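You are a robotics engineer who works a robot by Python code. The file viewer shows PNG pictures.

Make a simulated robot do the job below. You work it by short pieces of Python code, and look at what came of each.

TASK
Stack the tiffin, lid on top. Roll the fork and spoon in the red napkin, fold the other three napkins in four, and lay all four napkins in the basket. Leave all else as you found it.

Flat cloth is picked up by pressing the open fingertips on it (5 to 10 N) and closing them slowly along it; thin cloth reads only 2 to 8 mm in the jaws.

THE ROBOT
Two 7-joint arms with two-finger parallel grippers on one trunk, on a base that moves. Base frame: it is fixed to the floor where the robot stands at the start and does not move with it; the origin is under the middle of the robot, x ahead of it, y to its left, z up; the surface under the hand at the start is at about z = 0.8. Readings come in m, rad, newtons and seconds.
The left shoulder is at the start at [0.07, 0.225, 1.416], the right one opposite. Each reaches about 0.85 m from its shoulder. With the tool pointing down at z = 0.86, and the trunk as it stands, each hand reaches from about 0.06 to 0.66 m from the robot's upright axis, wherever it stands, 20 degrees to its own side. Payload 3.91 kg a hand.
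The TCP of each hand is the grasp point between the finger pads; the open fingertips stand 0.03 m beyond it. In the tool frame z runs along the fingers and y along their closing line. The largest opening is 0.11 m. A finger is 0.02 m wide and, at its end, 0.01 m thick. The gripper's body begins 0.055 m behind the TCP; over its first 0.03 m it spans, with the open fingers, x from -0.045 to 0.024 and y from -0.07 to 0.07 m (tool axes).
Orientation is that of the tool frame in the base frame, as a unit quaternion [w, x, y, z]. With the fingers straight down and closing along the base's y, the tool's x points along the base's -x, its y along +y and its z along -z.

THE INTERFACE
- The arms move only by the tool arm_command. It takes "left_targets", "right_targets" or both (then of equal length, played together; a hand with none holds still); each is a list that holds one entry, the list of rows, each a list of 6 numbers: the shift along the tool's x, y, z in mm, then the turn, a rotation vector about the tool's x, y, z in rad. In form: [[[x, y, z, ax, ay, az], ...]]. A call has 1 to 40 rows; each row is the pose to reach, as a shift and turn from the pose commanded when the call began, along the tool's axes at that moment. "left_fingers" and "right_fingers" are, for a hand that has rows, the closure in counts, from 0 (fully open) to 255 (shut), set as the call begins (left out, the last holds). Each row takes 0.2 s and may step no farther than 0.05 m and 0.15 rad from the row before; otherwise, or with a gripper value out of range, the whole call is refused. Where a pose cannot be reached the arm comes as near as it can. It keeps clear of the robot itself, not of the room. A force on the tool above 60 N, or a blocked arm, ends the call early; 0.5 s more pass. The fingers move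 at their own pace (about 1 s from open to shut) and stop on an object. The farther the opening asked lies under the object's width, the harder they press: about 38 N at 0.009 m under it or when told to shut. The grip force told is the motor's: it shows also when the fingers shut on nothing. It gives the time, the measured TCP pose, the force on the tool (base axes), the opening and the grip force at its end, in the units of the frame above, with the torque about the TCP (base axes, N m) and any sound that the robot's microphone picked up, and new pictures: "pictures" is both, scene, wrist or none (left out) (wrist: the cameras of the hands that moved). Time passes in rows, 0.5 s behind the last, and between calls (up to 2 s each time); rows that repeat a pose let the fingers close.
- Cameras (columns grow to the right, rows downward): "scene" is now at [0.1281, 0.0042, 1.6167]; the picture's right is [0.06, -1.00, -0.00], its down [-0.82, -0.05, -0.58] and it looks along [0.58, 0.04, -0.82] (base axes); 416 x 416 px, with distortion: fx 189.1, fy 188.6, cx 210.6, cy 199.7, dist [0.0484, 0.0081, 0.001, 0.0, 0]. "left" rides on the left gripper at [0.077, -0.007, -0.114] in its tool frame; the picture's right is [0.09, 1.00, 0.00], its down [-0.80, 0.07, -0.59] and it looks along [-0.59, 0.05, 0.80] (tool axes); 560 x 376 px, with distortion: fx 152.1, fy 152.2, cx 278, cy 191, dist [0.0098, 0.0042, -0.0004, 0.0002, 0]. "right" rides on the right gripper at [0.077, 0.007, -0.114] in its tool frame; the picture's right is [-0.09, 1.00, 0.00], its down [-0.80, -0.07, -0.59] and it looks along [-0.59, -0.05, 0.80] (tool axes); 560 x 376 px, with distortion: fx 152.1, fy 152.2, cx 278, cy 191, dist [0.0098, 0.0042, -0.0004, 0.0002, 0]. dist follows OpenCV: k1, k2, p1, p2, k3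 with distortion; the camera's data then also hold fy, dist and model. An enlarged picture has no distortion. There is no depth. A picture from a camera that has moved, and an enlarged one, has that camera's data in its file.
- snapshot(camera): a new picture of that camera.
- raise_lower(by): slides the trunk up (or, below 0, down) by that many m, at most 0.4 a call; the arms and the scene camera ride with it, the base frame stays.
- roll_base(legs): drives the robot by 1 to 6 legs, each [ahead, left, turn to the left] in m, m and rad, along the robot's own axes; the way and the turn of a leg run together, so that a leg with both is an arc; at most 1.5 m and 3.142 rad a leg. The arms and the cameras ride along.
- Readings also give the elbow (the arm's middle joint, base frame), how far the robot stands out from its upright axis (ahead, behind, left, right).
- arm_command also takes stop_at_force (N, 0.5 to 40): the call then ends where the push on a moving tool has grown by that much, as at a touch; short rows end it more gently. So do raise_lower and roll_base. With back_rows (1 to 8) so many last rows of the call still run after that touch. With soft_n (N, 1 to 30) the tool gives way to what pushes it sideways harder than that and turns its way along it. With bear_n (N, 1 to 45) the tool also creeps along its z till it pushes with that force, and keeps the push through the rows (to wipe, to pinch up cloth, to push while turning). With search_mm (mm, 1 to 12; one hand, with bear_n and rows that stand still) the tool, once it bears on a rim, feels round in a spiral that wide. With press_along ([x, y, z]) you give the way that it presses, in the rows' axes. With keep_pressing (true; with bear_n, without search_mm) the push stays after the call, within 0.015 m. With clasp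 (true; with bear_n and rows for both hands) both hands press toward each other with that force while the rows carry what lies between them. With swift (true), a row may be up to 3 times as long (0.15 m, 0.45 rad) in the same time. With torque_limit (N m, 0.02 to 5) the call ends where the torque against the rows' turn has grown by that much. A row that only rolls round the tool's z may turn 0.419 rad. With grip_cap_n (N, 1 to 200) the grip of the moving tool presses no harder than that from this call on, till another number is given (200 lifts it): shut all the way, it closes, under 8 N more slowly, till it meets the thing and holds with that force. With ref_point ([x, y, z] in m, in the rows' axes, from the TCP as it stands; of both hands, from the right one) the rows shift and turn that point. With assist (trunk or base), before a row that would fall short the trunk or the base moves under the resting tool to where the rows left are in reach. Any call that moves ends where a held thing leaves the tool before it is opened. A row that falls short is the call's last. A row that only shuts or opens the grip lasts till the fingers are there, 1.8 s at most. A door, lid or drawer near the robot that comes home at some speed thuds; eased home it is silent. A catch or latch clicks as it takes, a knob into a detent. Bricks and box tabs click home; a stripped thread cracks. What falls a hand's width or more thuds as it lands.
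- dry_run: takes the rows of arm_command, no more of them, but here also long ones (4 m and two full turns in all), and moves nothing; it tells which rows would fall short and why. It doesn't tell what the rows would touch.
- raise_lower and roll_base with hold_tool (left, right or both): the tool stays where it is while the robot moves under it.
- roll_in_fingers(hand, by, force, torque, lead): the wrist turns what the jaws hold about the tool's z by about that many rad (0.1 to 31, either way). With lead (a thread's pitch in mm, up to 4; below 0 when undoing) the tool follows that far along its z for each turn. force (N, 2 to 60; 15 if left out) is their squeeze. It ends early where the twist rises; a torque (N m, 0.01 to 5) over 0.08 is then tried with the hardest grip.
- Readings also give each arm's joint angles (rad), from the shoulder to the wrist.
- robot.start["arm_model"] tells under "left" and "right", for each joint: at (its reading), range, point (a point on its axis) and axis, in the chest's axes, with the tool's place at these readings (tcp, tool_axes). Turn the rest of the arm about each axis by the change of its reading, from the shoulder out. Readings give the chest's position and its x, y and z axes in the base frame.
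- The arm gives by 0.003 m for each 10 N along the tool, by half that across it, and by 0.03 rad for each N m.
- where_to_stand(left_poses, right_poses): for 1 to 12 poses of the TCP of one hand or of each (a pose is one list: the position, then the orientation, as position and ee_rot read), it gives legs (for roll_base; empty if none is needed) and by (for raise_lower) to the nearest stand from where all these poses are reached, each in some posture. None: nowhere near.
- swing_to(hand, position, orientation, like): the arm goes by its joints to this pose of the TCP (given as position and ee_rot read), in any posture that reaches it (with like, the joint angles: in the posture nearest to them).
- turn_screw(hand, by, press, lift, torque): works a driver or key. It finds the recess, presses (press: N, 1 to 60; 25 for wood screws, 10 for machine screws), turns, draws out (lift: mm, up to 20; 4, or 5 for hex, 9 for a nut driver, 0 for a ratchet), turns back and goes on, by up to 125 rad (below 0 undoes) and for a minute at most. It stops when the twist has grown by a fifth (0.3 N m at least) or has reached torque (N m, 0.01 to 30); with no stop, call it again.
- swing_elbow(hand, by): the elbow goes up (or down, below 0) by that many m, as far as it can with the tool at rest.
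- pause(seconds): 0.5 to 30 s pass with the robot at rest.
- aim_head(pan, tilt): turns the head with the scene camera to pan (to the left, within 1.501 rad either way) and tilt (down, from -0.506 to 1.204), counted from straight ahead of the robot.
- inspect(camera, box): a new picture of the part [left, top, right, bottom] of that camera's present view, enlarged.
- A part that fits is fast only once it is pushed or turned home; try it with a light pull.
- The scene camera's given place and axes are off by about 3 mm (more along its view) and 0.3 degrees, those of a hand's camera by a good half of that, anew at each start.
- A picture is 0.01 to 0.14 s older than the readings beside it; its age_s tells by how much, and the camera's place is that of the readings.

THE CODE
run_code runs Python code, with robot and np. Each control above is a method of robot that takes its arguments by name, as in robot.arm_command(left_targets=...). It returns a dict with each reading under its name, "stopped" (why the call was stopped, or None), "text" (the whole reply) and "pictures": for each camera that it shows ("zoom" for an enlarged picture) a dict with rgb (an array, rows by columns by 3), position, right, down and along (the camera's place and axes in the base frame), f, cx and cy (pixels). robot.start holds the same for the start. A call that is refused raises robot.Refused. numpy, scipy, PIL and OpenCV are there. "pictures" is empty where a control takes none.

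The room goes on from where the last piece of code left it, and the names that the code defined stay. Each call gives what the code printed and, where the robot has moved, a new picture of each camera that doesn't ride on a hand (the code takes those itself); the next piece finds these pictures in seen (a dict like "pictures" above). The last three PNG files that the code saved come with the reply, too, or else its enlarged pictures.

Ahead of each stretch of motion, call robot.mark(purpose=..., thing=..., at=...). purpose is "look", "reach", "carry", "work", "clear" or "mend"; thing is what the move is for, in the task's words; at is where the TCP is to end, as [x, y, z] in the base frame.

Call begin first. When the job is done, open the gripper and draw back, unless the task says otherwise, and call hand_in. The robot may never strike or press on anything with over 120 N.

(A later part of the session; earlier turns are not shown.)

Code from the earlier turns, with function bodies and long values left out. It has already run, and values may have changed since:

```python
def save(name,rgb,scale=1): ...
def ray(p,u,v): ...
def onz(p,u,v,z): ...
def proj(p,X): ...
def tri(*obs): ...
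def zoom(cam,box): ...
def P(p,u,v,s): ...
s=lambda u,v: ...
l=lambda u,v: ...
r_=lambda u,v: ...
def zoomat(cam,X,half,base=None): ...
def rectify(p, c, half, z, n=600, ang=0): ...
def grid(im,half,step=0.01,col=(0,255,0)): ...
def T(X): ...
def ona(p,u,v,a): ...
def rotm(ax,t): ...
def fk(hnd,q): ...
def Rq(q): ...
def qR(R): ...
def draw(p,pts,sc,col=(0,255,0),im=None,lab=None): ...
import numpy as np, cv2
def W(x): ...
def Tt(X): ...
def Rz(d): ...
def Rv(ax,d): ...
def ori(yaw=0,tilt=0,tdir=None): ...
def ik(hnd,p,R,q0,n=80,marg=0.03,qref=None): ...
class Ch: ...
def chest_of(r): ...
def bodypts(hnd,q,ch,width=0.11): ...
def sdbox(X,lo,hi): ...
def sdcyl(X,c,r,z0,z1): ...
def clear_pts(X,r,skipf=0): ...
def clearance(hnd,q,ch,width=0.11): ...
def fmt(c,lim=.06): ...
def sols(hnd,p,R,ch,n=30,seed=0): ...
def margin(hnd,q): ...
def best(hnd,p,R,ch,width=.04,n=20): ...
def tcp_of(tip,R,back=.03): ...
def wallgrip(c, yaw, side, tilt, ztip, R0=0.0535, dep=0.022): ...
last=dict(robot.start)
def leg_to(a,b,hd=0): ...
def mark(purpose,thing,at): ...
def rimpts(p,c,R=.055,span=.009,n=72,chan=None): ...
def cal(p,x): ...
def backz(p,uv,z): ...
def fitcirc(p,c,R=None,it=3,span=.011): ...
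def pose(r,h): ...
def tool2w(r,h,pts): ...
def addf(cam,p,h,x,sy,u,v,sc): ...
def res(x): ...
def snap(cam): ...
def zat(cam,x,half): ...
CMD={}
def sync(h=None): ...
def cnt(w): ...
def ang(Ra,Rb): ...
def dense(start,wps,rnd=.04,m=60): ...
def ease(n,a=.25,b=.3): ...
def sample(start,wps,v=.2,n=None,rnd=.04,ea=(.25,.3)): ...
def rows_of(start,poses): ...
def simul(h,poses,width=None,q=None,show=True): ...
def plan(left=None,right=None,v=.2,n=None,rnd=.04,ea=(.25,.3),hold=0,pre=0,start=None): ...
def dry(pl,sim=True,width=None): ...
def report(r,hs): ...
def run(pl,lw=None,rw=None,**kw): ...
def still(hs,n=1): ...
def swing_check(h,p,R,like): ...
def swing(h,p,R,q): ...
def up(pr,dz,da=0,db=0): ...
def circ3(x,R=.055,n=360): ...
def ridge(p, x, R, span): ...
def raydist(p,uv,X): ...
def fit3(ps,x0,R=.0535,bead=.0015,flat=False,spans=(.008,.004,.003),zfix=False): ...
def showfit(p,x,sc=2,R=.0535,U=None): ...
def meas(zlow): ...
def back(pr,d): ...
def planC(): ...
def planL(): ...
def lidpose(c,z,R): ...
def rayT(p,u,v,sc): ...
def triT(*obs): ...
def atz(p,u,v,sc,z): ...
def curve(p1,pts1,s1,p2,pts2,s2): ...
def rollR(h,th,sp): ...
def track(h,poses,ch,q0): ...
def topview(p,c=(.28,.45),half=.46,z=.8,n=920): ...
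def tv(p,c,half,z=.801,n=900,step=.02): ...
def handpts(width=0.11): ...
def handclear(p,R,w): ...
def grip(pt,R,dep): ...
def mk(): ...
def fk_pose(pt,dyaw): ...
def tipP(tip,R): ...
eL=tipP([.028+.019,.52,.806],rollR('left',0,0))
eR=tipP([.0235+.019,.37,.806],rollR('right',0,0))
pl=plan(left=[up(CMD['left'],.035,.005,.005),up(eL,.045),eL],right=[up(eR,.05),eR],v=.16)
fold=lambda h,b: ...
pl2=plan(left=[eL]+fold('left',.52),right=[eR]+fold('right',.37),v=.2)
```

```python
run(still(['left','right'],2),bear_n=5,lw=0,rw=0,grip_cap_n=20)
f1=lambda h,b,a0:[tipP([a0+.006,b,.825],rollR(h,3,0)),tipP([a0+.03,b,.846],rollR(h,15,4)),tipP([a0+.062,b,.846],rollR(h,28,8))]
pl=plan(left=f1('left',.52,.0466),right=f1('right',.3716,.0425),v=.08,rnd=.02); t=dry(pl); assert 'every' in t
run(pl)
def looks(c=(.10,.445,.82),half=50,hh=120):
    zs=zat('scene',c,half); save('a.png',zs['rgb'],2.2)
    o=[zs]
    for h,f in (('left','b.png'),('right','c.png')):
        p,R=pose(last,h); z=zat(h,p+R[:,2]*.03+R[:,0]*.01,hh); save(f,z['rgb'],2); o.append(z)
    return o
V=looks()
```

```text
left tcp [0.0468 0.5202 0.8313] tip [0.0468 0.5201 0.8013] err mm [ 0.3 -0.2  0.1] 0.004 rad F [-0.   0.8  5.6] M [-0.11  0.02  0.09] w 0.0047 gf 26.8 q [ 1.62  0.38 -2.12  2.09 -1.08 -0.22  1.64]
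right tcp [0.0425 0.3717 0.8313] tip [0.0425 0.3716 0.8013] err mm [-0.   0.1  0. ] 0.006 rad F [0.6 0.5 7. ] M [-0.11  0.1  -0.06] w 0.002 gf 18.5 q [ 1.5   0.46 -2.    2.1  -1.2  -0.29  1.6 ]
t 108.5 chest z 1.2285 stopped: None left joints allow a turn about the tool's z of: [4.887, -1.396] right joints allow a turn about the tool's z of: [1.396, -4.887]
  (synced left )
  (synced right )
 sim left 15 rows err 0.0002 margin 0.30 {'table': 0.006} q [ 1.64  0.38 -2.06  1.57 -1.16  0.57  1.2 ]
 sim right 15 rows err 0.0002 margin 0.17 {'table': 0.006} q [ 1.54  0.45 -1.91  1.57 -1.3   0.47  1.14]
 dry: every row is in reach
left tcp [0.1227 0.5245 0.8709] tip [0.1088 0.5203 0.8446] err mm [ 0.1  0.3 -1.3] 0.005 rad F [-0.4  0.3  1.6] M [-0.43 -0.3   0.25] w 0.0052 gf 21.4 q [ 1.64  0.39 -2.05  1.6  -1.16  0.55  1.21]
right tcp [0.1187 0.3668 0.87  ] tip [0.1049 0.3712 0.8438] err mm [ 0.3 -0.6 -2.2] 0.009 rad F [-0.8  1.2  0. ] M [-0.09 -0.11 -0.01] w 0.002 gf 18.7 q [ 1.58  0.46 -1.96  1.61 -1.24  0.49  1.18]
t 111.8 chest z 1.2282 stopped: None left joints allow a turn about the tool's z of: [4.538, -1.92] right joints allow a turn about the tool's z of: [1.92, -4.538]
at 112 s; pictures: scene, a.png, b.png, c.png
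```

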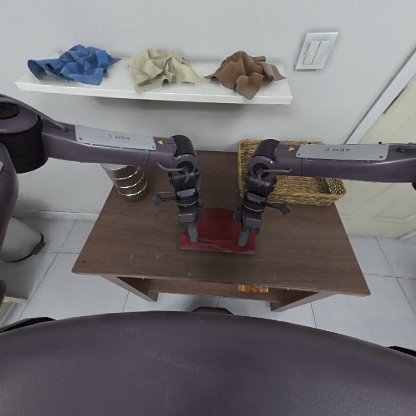

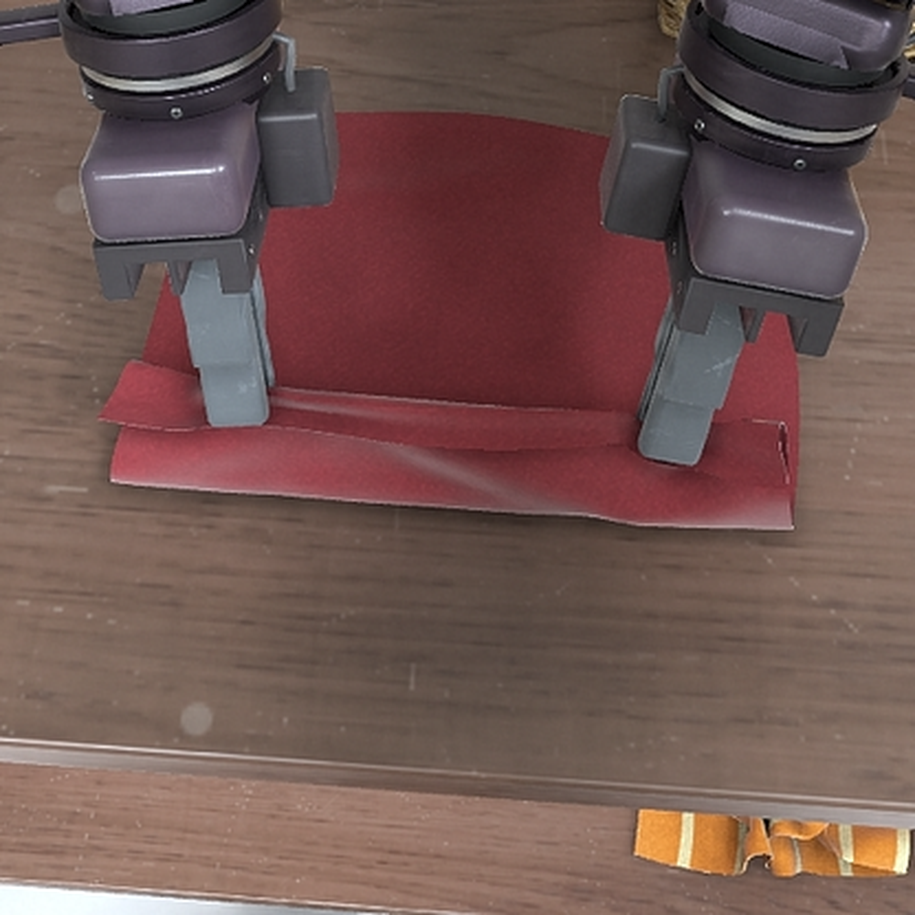

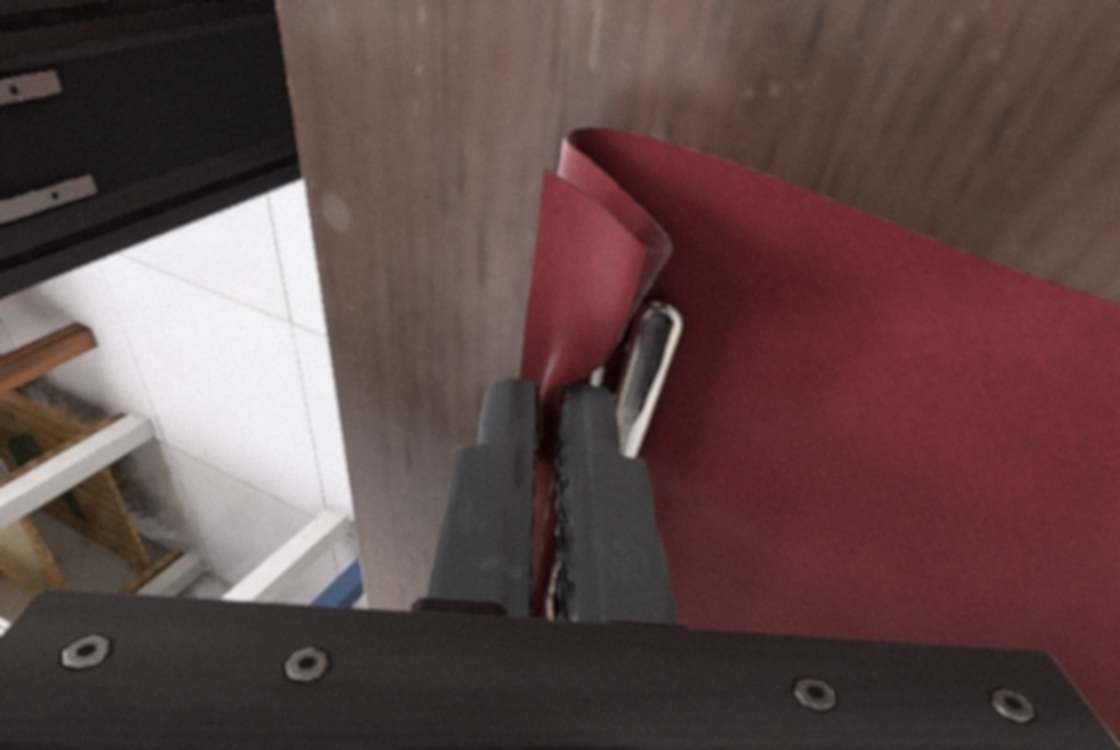

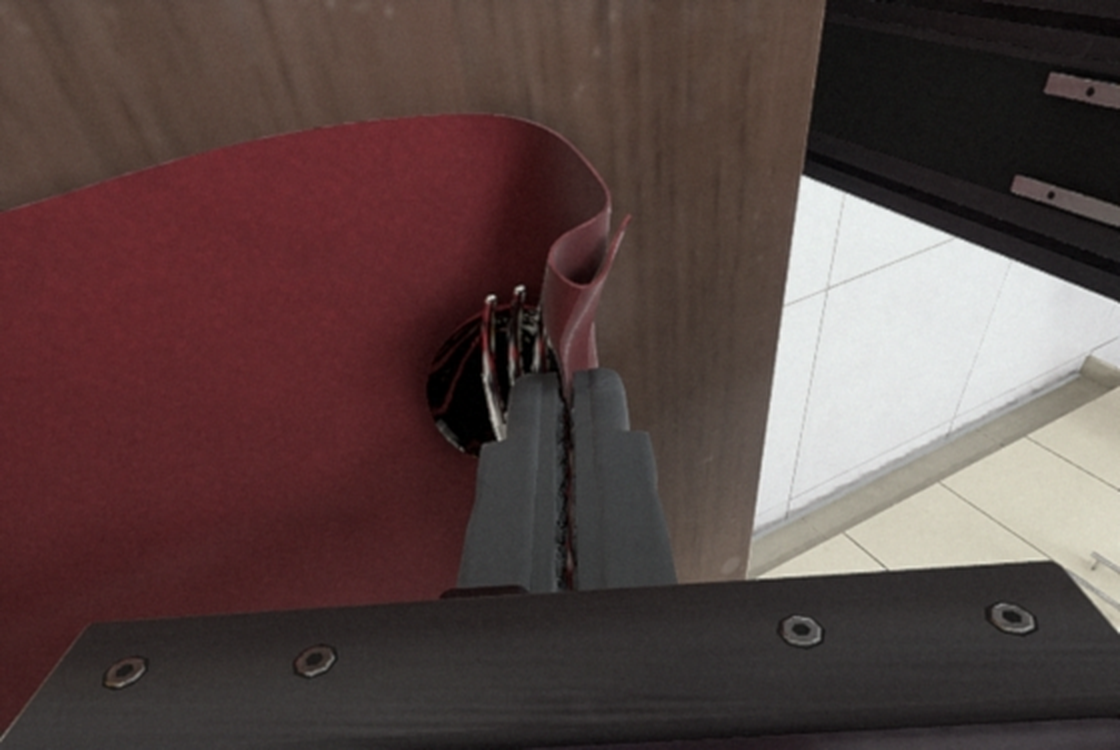

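```python
pl=plan(left=[tipP([.132,.52,.836],rollR('left',38,10)),tipP([.146,.52,.818],rollR('left',45,10))],right=[tipP([.13,.3716,.844],rollR('right',33,4)),tipP([.148,.3716,.829],rollR('right',36,0))],v=.06,rnd=.02); t=dry(pl); assert 'every' in t
assert simul('right',pl['right'],show=False)[2]['basket']>.012
run(pl)
V=looks((.13,.445,.82))
```

```text
sim left 11 rows err 0.0000 margin 0.13 {'table': 0.009} q [ 1.52 -0.03 -2.44  0.88 -1.26  1.22  0.82]
 sim right 11 rows err 0.0002 margin 0.04 {'table': 0.024, 'basket': 0.01} q [ 1.56  0.05 -2.2   1.03 -1.43  0.82  0.84]
 dry: every row is in reach
Traceback (most recent call last):
  File "code55", line 3, in <module>
    assert simul('right',pl['right'],show=False)[2]['basket']>.012
           ^^^^^^^^^^^^^^^^^^^^^^^^^^^^^^^^^^^^^^^^^^^^^^^^^^^^^^^
AssertionError
at 112 s; pictures: scene
```

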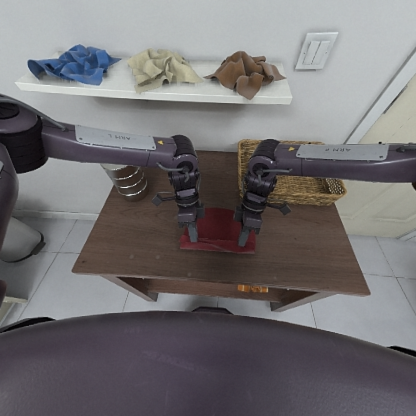

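```python
pl=plan(left=[tipP([.132,.52,.836],rollR('left',36,10)),tipP([.146,.52,.818],rollR('left',42,12))],right=[tipP([.13,.3716,.844],rollR('right',29,5)),tipP([.148,.3716,.829],rollR('right',30,3))],v=.06,rnd=.02); t=dry(pl); assert 'every' in t
assert simul('right',pl['right'],show=False)[2]['basket']>.012
run(pl)
V=looks((.13,.445,.82))
```

```text
sim left 10 rows err 0.0000 margin 0.23 {'table': 0.009} q [ 1.53  0.09 -2.29  0.99 -1.24  1.05  0.89]
 sim right 10 rows err 0.0001 margin 0.14 {'table': 0.024, 'basket': 0.024} q [ 1.57  0.22 -2.08  1.25 -1.33  0.64  0.99]
 dry: every row is in reach
left tcp [0.1669 0.5262 0.8387] tip [0.1473 0.52   0.8168] err mm [ 1.2 -0.1 -1.1] 0.005 rad F [-1.   0.3  3.8] M [-0.27 -0.47  0.53] w 0.0052 gf 20.8 q [ 1.53  0.11 -2.27  1.02 -1.24  1.02  0.9 ]
right tcp [0.1633 0.3692 0.8527] tip [0.1483 0.3711 0.8268] err mm [ 0.3 -0.8 -2.2] 0.009 rad F [ 0.  -0.1 -1.5] M [ 0.09 -0.08 -0.06] w 0.002 gf 18.8 q [ 1.6   0.22 -2.12  1.3  -1.26  0.66  1.05]
t 114.2 chest z 1.229 stopped: None left joints allow a turn about the tool's z of: [4.363, -2.269] right joints allow a turn about the tool's z of: [2.094, -4.363]
at 114 s; pictures: scene, a.png, b.png, c.png
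```

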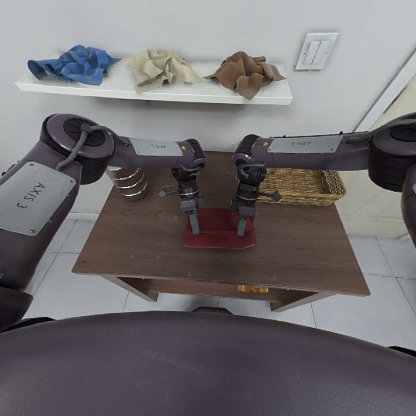

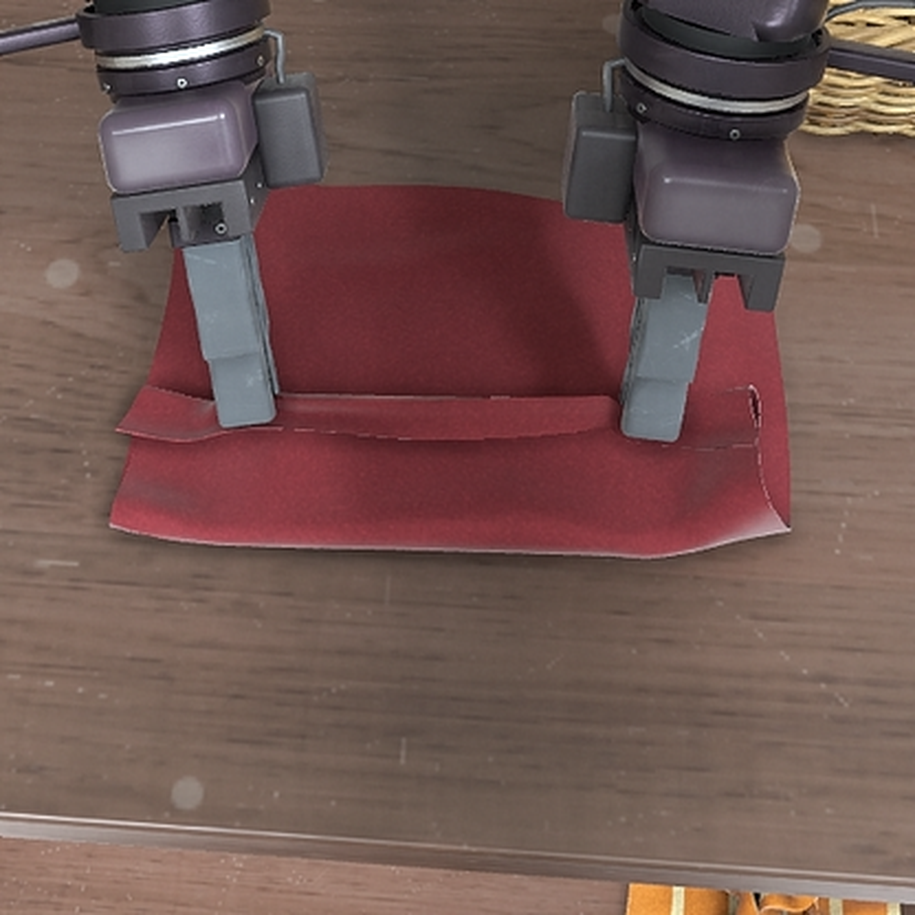

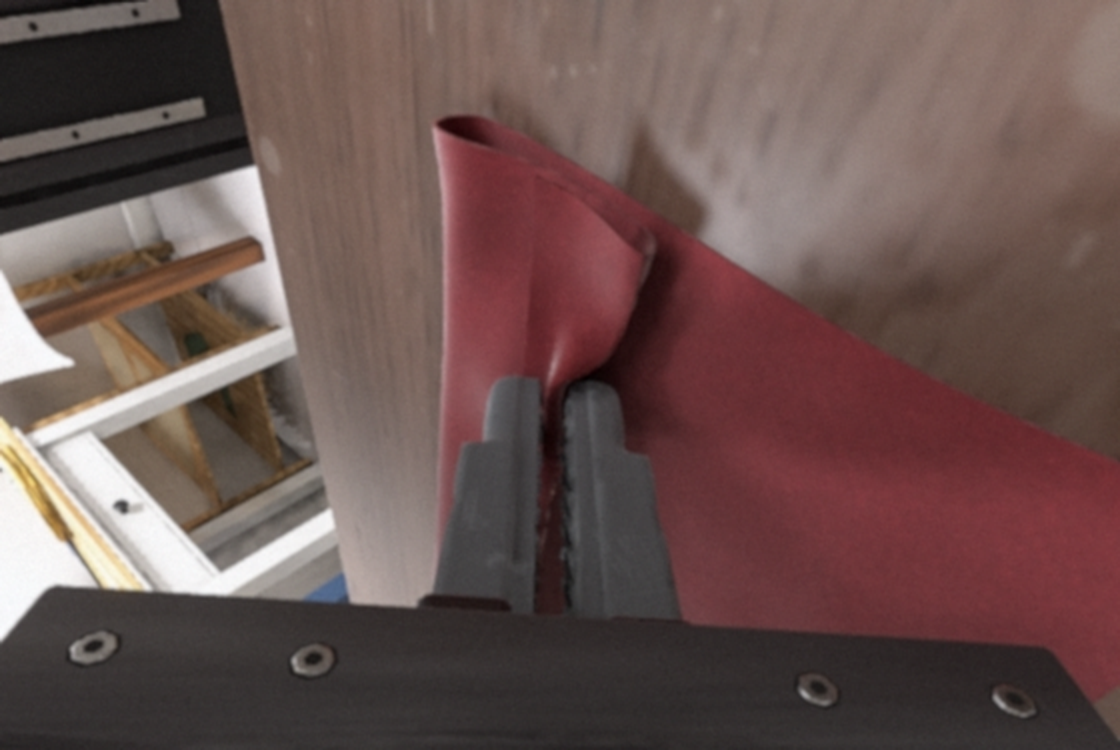

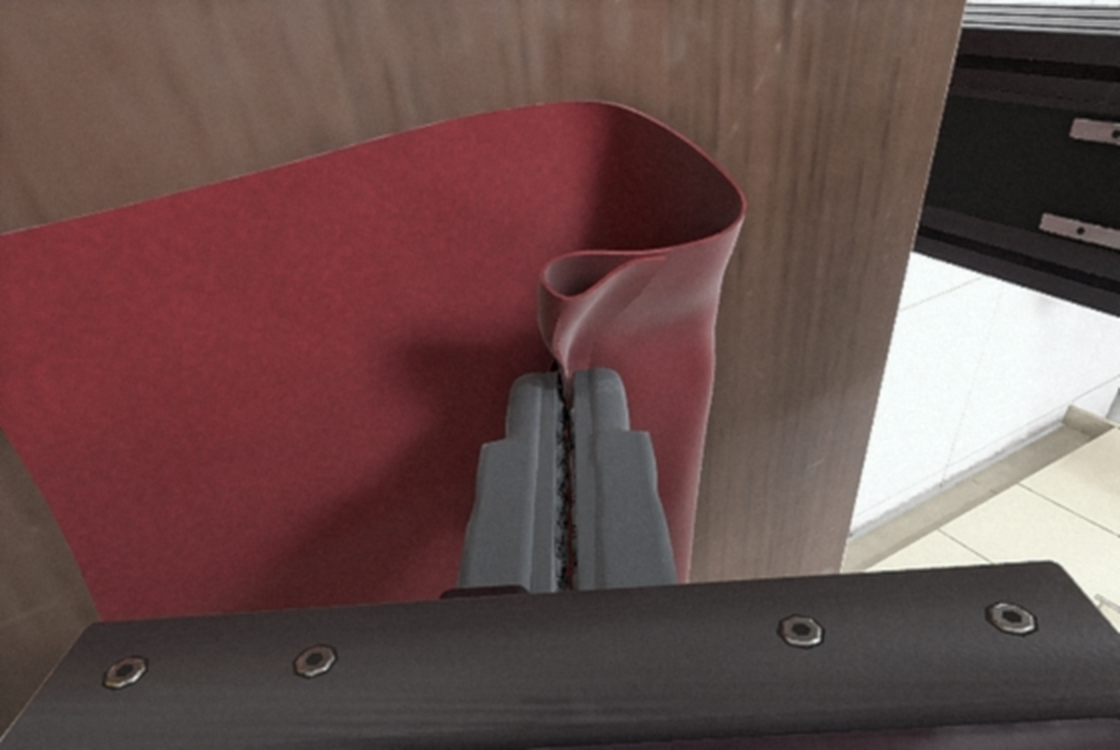

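```python
def mk(): return plan(left=[back(CMD['left'],.025),tipP([.15,.51,.88],rollR('left',20,15)),tipP([.118,.485,.875],rollR('left',-8,15))],
                      right=[back(CMD['right'],.02),tipP([.12,.365,.90],rollR('right',0,12)),tipP([.01,.36,.885],rollR('right',-55,20))],v=.2,rnd=.03)
t=dry(mk(),width=.05); assert 'every' in t
mark('clear','red napkin',[.118,.485,.9])
run(still(['left','right']),lw=.02,rw=.02)
run(mk())
V=looks((.13,.445,.82)); save('a.png',np.hstack([cv2.resize(V[0]['rgb'],(900,900),interpolation=cv2.INTER_CUBIC),tv(V[0],(.15,.445),.15,z=.812)]))
```

```text
sim left 17 rows err 0.0001 margin 0.20 {'table': 0.0} q [ 1.68  0.61 -1.95  2.13 -0.97 -0.2   1.42]
 sim right 17 rows err 0.2393 margin 0.03 {'table': 0.024, 'basket': 0.021} q [-1.12 -0.37  0.17  2.48 -0.85 -0.41 -1.48]
 dry: right hand would fall short: row 11, 12, 13, 14, 15, 16, 17 (row 11: joint 4 at its end (1 is at the shoulder); short by 0.008 m and 0.052 rad; another posture of the arm reaches the last pose; with assist the robot looks for a place from which the rows are in reach)
Traceback (most recent call last):
  File "code57", line 4, in <module>
    t=dry(mk(),width=.05); assert 'every' in t
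                                  ^^^^^^^^^^^^
AssertionError
at 114 s; pictures: scene
```

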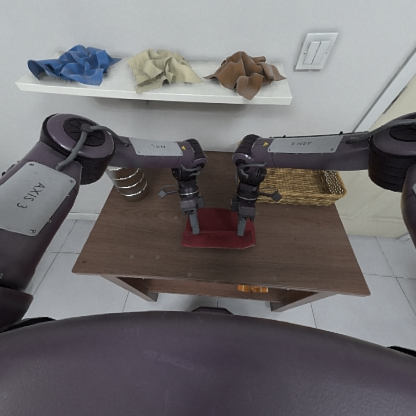

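```python
def axP(h,c,th,sp,dep): R=rollR(h,th,sp); return (np.array(c,float)+R[:,2]*(dep-.03),R)
def cyc(h,b,aa,sp,t0=-78,t1=55,hh=.843):
    s=1 if h=='left' else -1
    w=[axP(h,[.11,b+s*.05,.89],0,sp,.0),axP(h,[aa,b+s*.06,.87],t0+15,sp,-.04),axP(h,[aa,b,hh],t0,sp,-.03),axP(h,[aa,b,hh],t0,sp,.018)]
    w+=[axP(h,[aa,b,hh],t,sp,.018) for t in np.linspace(t0,t1,7)[1:]]
    w+=[axP(h,[aa,b,hh],t1,sp,-.015),axP(h,[aa,b+s*.07,hh+.02],10,sp,-.04),axP(h,[aa,b+s*.07,hh+.01],t0+20,sp,-.04),axP(h,[aa,b,hh],t0,sp,-.03),axP(h,[aa,b,hh],t0,sp,.018)]
    w+=[axP(h,[aa,b,hh],t,sp,.018) for t in np.linspace(t0,t1,7)[1:]]
    return w
def simc(h,poses,ch,q,width=.02):
    worst={};em=0;mg=9
    for p,R in poses:
        q,e=ik(h,*ch.to(p,R),q,n=30); em=max(em,e); mg=min(mg,margin(h,q))
        for k,v in clearance(h,q,ch,width).items(): worst[k]=min(worst.get(k,9),v)
    return round(em,4),round(mg,2),fmt(worst,.05),np.round(q,1)
c0=chest_of(last)
for da,cz in ((0,1.3),(0,1.36),(-.05,1.28),(-.08,1.25)):
  for sp in (20,30):
    ch=Ch([c0.p[0]+da,c0.p[1],cz],c0.R)
    print(da,cz,sp,[simc(h,sample(CMD[h],cyc(h,b,.045,sp),v=.4,rnd=.01),ch,np.array(last[h+'_joint angles'])) for h,b in (('left',.51),('right',.465))])
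```

```text
0 1.3 20 [(0.0002, 0.03, {'table': 0.011}, array([ 1.1,  0.3, -1.9,  1.1, -1.4,  0.7,  0.8])), (0.0887, 0.03, {'table': -0.02, 'basket': 0.035}, array([ 0. , -0.4, -0. ,  1.3,  0.2, -2. , -1.3]))]
0 1.3 30 [(0.0002, 0.03, {'table': 0.01}, array([ 1.1,  0.4, -1.9,  1.2, -1.2,  0.8,  1. ])), (0.0002, 0.03, {'table': 0.015, 'basket': 0.033}, array([ 0.9,  0.3, -1.5,  1. , -1.4,  0.6,  0.9]))]
0 1.36 20 [(0.0002, 0.03, {'table': 0.011}, array([ 1. ,  0.1, -2. ,  0.7, -1.4,  0.9,  0.6])), (0.0002, 0.03, {'table': 0.016, 'basket': 0.035}, array([ 1. , -0.2, -2.1,  0.5, -1.4,  1. ,  0.7]))]
0 1.36 30 [(0.0002, 0.05, {'table': 0.011}, array([ 1. ,  0.3, -1.8,  0.8, -1.3,  0.8,  0.7])), (0.0002, 0.03, {'table': 0.015, 'basket': 0.033}, array([ 0.9,  0.1, -1.7,  0.6, -1.4,  0.7,  0.7]))]
-0.05 1.28 20 [(0.0007, 0.03, {'table': 0.011}, array([ 1.3,  0.1, -2.1,  0.9, -1.4,  1.1,  0.7])), (0.0002, 0.03, {'table': 0.016, 'basket': 0.035}, array([ 1.2, -0.1, -2.1,  0.7, -1.4,  1.1,  0.8]))]
-0.05 1.28 30 [(0.0007, 0.03, {'table': 0.011}, array([ 1.2,  0.3, -1.9,  1. , -1.4,  0.9,  0.8])), (0.0002, 0.03, {'table': 0.015, 'basket': 0.033}, array([ 1.1,  0.1, -1.7,  0.8, -1.4,  0.8,  0.8]))]
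-0.08 1.25 20 [(0.0211, 0.03, {'table': 0.016}, array([ 1.4,  0. , -2.4,  0.8, -1.4,  1.3,  0.7])), (0.0002, 0.03, {'table': 0.016, 'basket': 0.035}, array([ 1.3, -0.2, -2.4,  0.6, -1.4,  1.4,  0.8]))]
-0.08 1.25 30 [(0.0207, 0.03, {'table': 0.014}, array([ 1.3,  0.2, -2. ,  0.9, -1.4,  1.1,  0.7])), (0.0002, 0.03, {'table': 0.015, 'basket': 0.033}, array([ 1.2,  0.1, -1.9,  0.7, -1.4,  1. ,  0.8]))]
at 114 s; pictures: none, as the robot has not moved
```

```python
def mk(): return plan(left=[back(CMD['left'],.025),tipP([.15,.51,.875],rollR('left',20,18)),tipP([.122,.495,.87],rollR('left',-5,22))],
                      right=[back(CMD['right'],.02),tipP([.13,.36,.885],rollR('right',12,10)),tipP([.10,.34,.895],rollR('right',0,22))],v=.18,rnd=.03)
t=dry(mk(),width=.02); assert 'every' in t
mark('clear','red napkin',[.122,.5,.9])
run(still(['left','right']),lw=.02,rw=.02)
run(mk())
r=robot.raise_lower(by=.12,hold_tool='both'); last.update(r); report(r,['left','right']); sync()
V=looks((.13,.445,.82),42); save('a.png',np.hstack([cv2.resize(V[0]['rgb'],(900,900),interpolation=cv2.INTER_CUBIC),tv(V[0],(.15,.445),.15,z=.812)]))
```

```text
sim left 11 rows err 0.0001 margin 0.20 {'table': 0.014} q [ 1.6   0.76 -1.93  2.11 -0.87 -0.12  1.24]
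 sim right 11 rows err 0.0002 margin 0.18 {'table': 0.029, 'basket': 0.021} q [ 1.74  1.   -1.99  2.21 -0.93  0.05  1.17]
 dry: every row is in reach
left tcp [0.1655 0.5263 0.838 ] tip [0.1459 0.5202 0.8162] err mm [-0.1  0.1 -1.8] 0.004 rad F [0.3 2.  4.1] M [-0.09 -0.46  0.2 ] w 0.0201 gf 0.1 q [ 1.53  0.11 -2.26  1.02 -1.24  1.02  0.9 ]
right tcp [0.1637 0.3683 0.853 ] tip [0.1488 0.3701 0.8271] err mm [ 0.7 -1.7 -1.9] 0.009 rad F [ 0.4 -1.2 -1.6] M [ 0.    0.09 -0.08] w 0.02 gf 0.1 q [ 1.61  0.23 -2.13  1.3  -1.26  0.66  1.04]
t 115.7 chest z 1.229 stopped: None left joints allow a turn about the tool's z of: [4.363, -2.269] right joints allow a turn about the tool's z of: [2.094, -4.363]
left tcp [0.1196 0.5062 0.8957] tip [0.122  0.4949 0.868 ] err mm [ 0.  -0.1 -2. ] 0.005 rad F [-0.8 -0.8 -1.4] M [-0.18 -0.12  0.04] w 0.0202 gf 0.1 q [ 1.62  0.76 -1.96  2.12 -0.85 -0.12  1.24]
right tcp [0.0995 0.3275 0.9209] tip [0.0996 0.3387 0.8931] err mm [-0.5 -1.2 -1.9] 0.005 rad F [ 2.  -1.3 -0.7] M [0.22 0.29 0.  ] w 0.02 gf 0.1 q [ 1.74  1.01 -2.    2.23 -0.93  0.04  1.18]
t 119.2 chest z 1.2277 stopped: None left joints allow a turn about the tool's z of: [4.363, -1.745] right joints allow a turn about the tool's z of: [1.745, -4.189]
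left tcp [0.1197 0.506  0.8949] tip [0.122  0.4947 0.8672] err mm [ 0.1 -0.2 -2.8] 0.006 rad F [ 0.  -1.5 -0.4] M [-0.04 -0.06  0.05] w 0.0202 gf 0.1 q [ 1.39  0.66 -2.09  1.88 -0.6  -0.23  1.03]
right tcp [0.0999 0.3275 0.9197] tip [0.1    0.3387 0.8919] err mm [-0.1 -1.3 -3.1] 0.005 rad F [ 1.4 -0.6 -0.7] M [0.12 0.21 0.05] w 0.02 gf 0.1 q [ 1.48  0.89 -2.13  2.   -0.67 -0.11  0.98]
t 121.6 chest z 1.3454 stopped: None
at 122 s; pictures: scene, b.png, c.png, a.png
```

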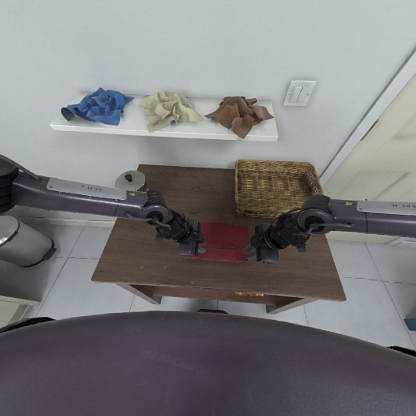

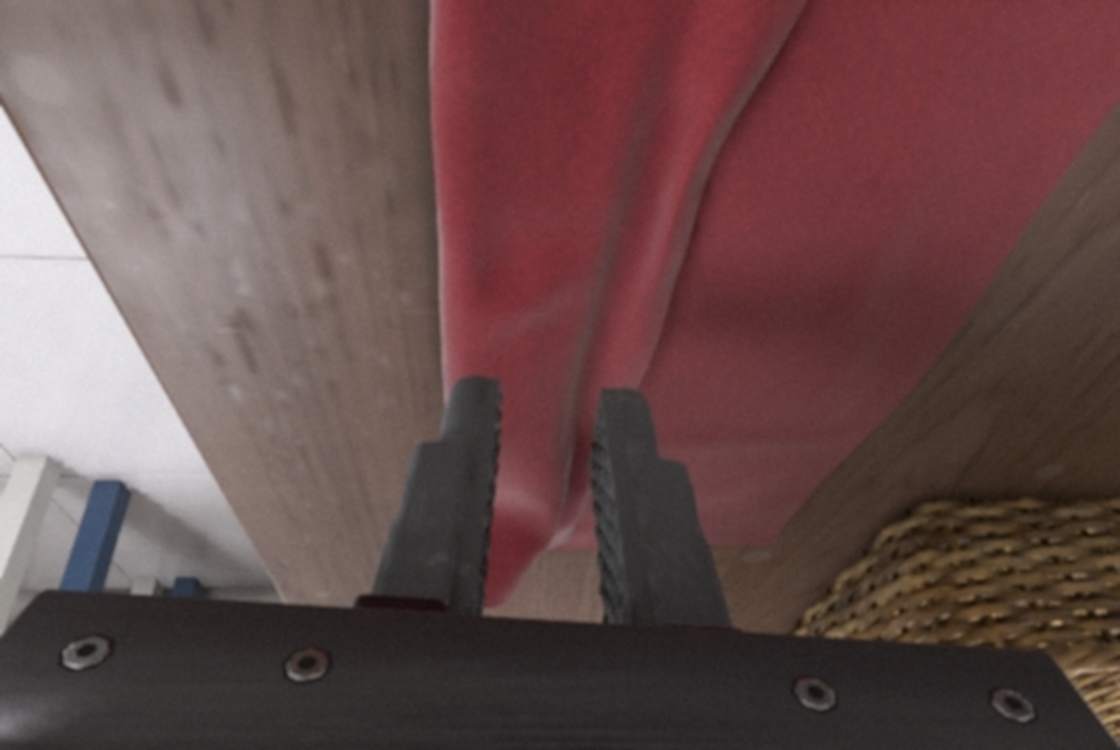

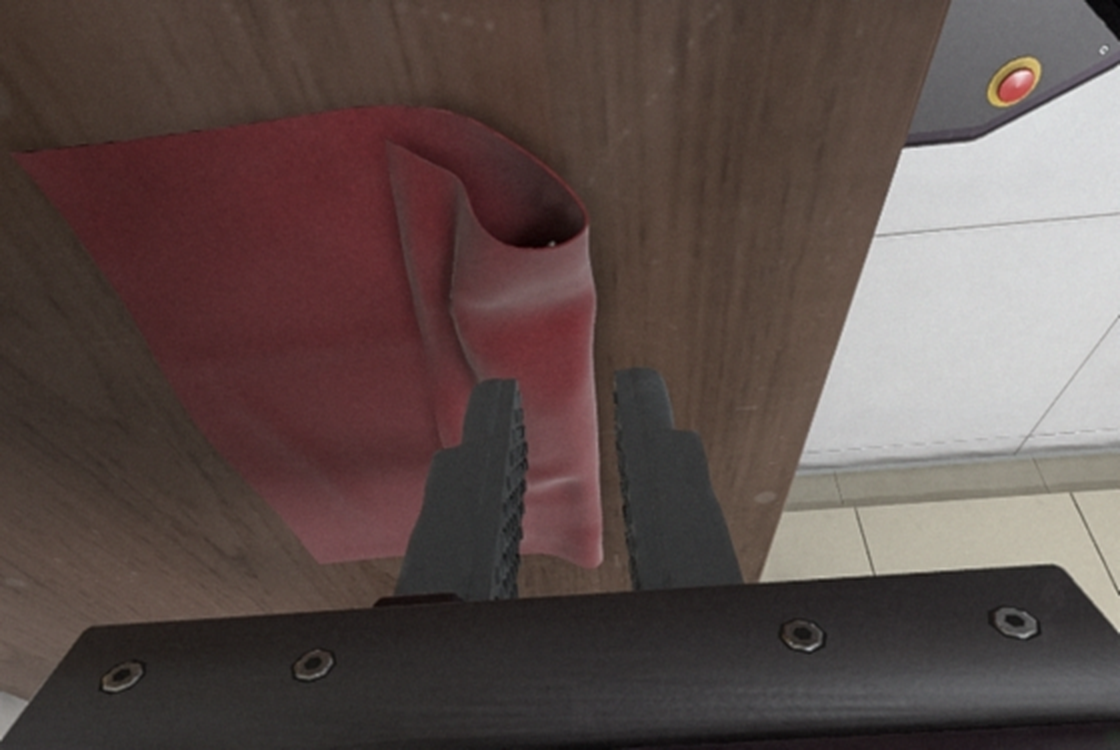

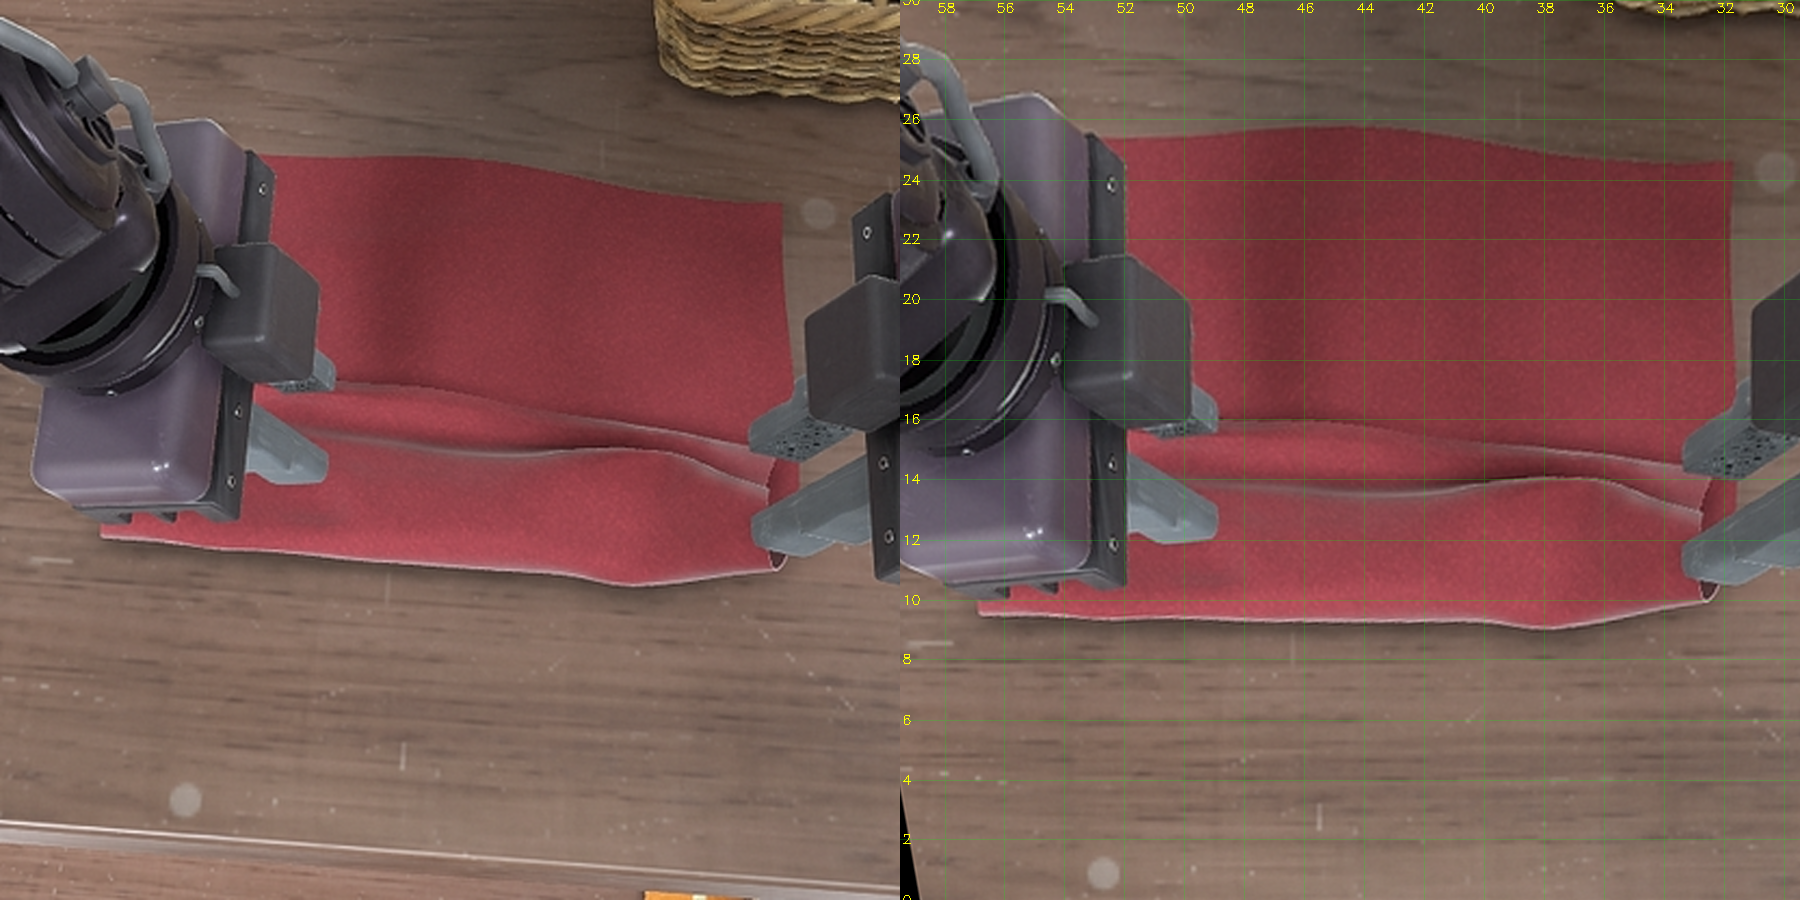

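```python
g1=tipP([.114,.473,.8078],Rz(-1)@rollR('left',-3,18))
pl=plan(left=[up(g1,.035,0,.006),g1],v=.1); t=dry(pl,width=.06)
c1=[.055,.508,.843]
test=plan(left=[g1,axP('left',[.09,.49,.826],15,20,.007),axP('left',c1,55,25,.007)],v=.15); dry(test,width=.02)
mark('work','red napkin',g1[0])
run(pl,lw=.062)
V=looks((.13,.445,.82),42)
```

```text
sim left 5 rows err 0.0001 margin 0.45 {'table': 0.003} q [ 1.27  0.46 -2.11  1.67 -0.6  -0.23  1.05]
 dry: every row is in reach
 sim left 18 rows err 0.0000 margin 0.35 {'table': 0.007} q [ 1.2   0.2  -2.21  0.97 -1.03  1.06  0.99]
 dry: every row is in reach
left tcp [0.1132 0.4819 0.8369] tip [0.1146 0.4726 0.8084] err mm [ 0.5 -0.4  0.6] 0.008 rad F [-0.7  0.8 -0.3] M [-0.31 -0.1   0.12] w 0.0621 gf 0.1 q [ 1.27  0.47 -2.11  1.68 -0.6  -0.25  1.06]
t 123.1 chest z 1.3486 stopped: None left joints allow a turn about the tool's z of: [4.363, -3.665]
at 123 s; pictures: scene, a.png, b.png, c.png
```

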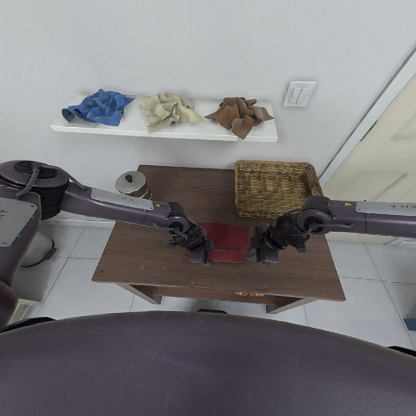

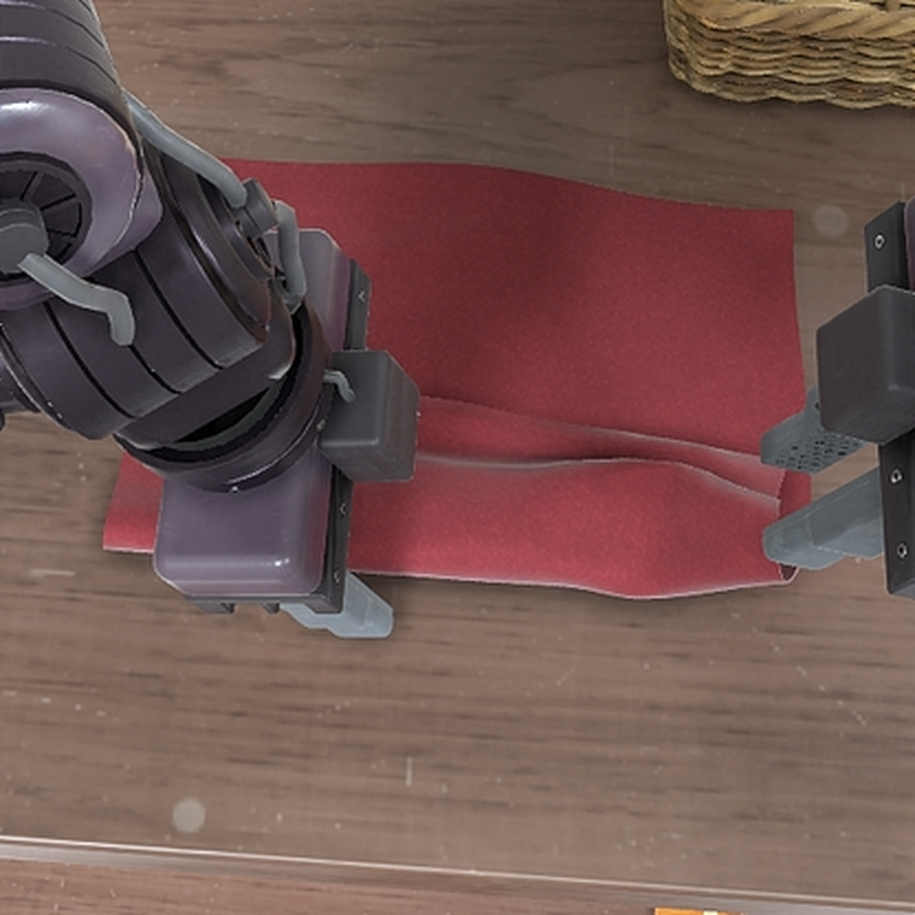

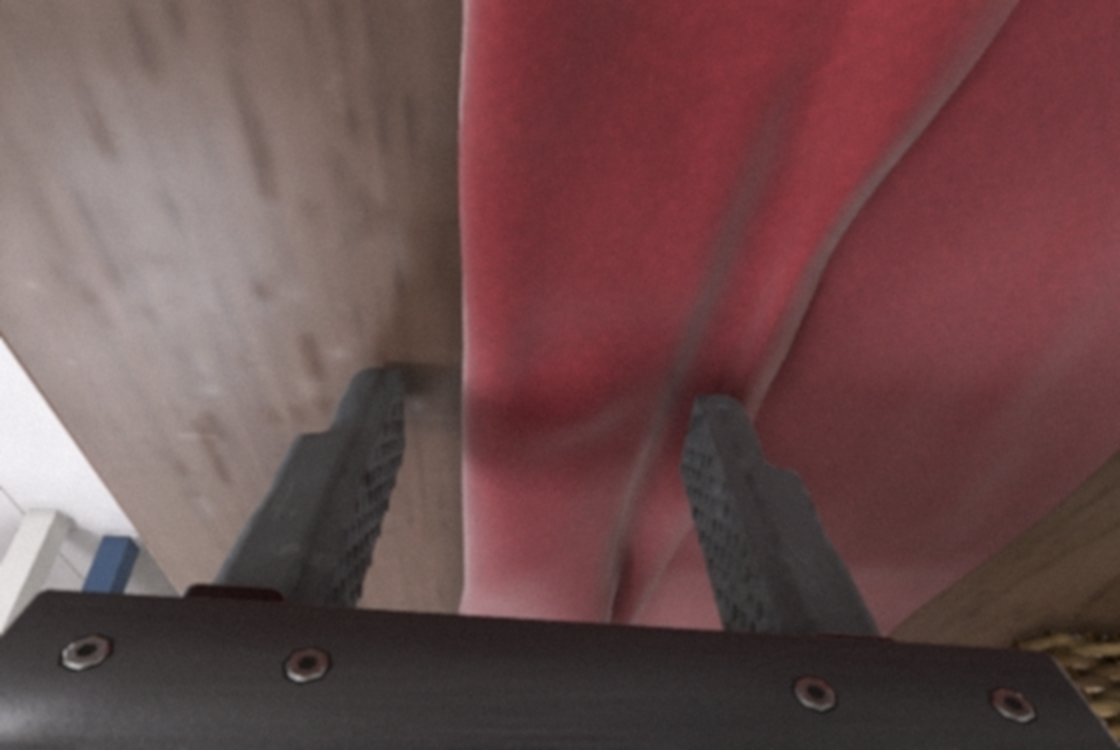

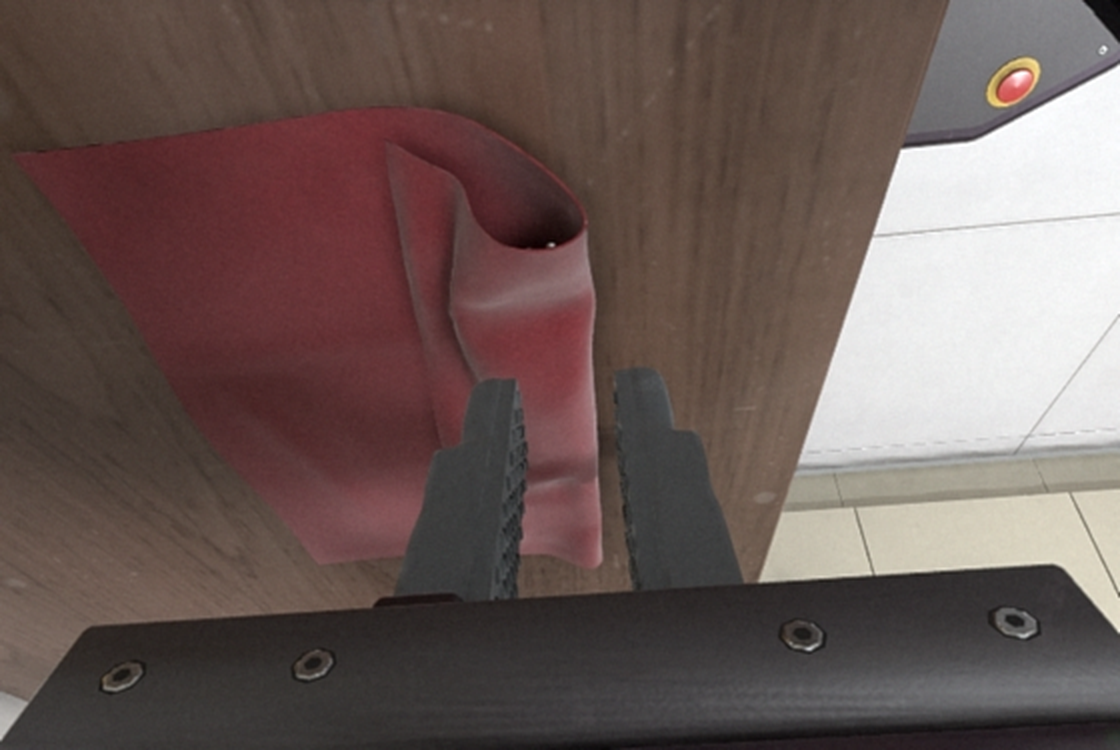

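```python
run(plan(left=[up(g1,-.0022)],n=5,ea=(0,0)),lw=0,grip_cap_n=14)
V=looks((.13,.445,.82),42)
```

```text
left tcp [0.113  0.4818 0.836 ] tip [0.1144 0.4726 0.8075] err mm [ 0.3 -0.5  1.9] 0.008 rad F [-0.9 -0.7  3. ] M [-0.08 -0.1   0.25] w 0.0112 gf 14.0 q [ 1.26  0.47 -2.11  1.68 -0.6  -0.25  1.05]
t 128.0 chest z 1.3486 stopped: None left joints allow a turn about the tool's z of: [4.363, -3.665]
at 128 s; pictures: scene, a.png, b.png, c.png
```

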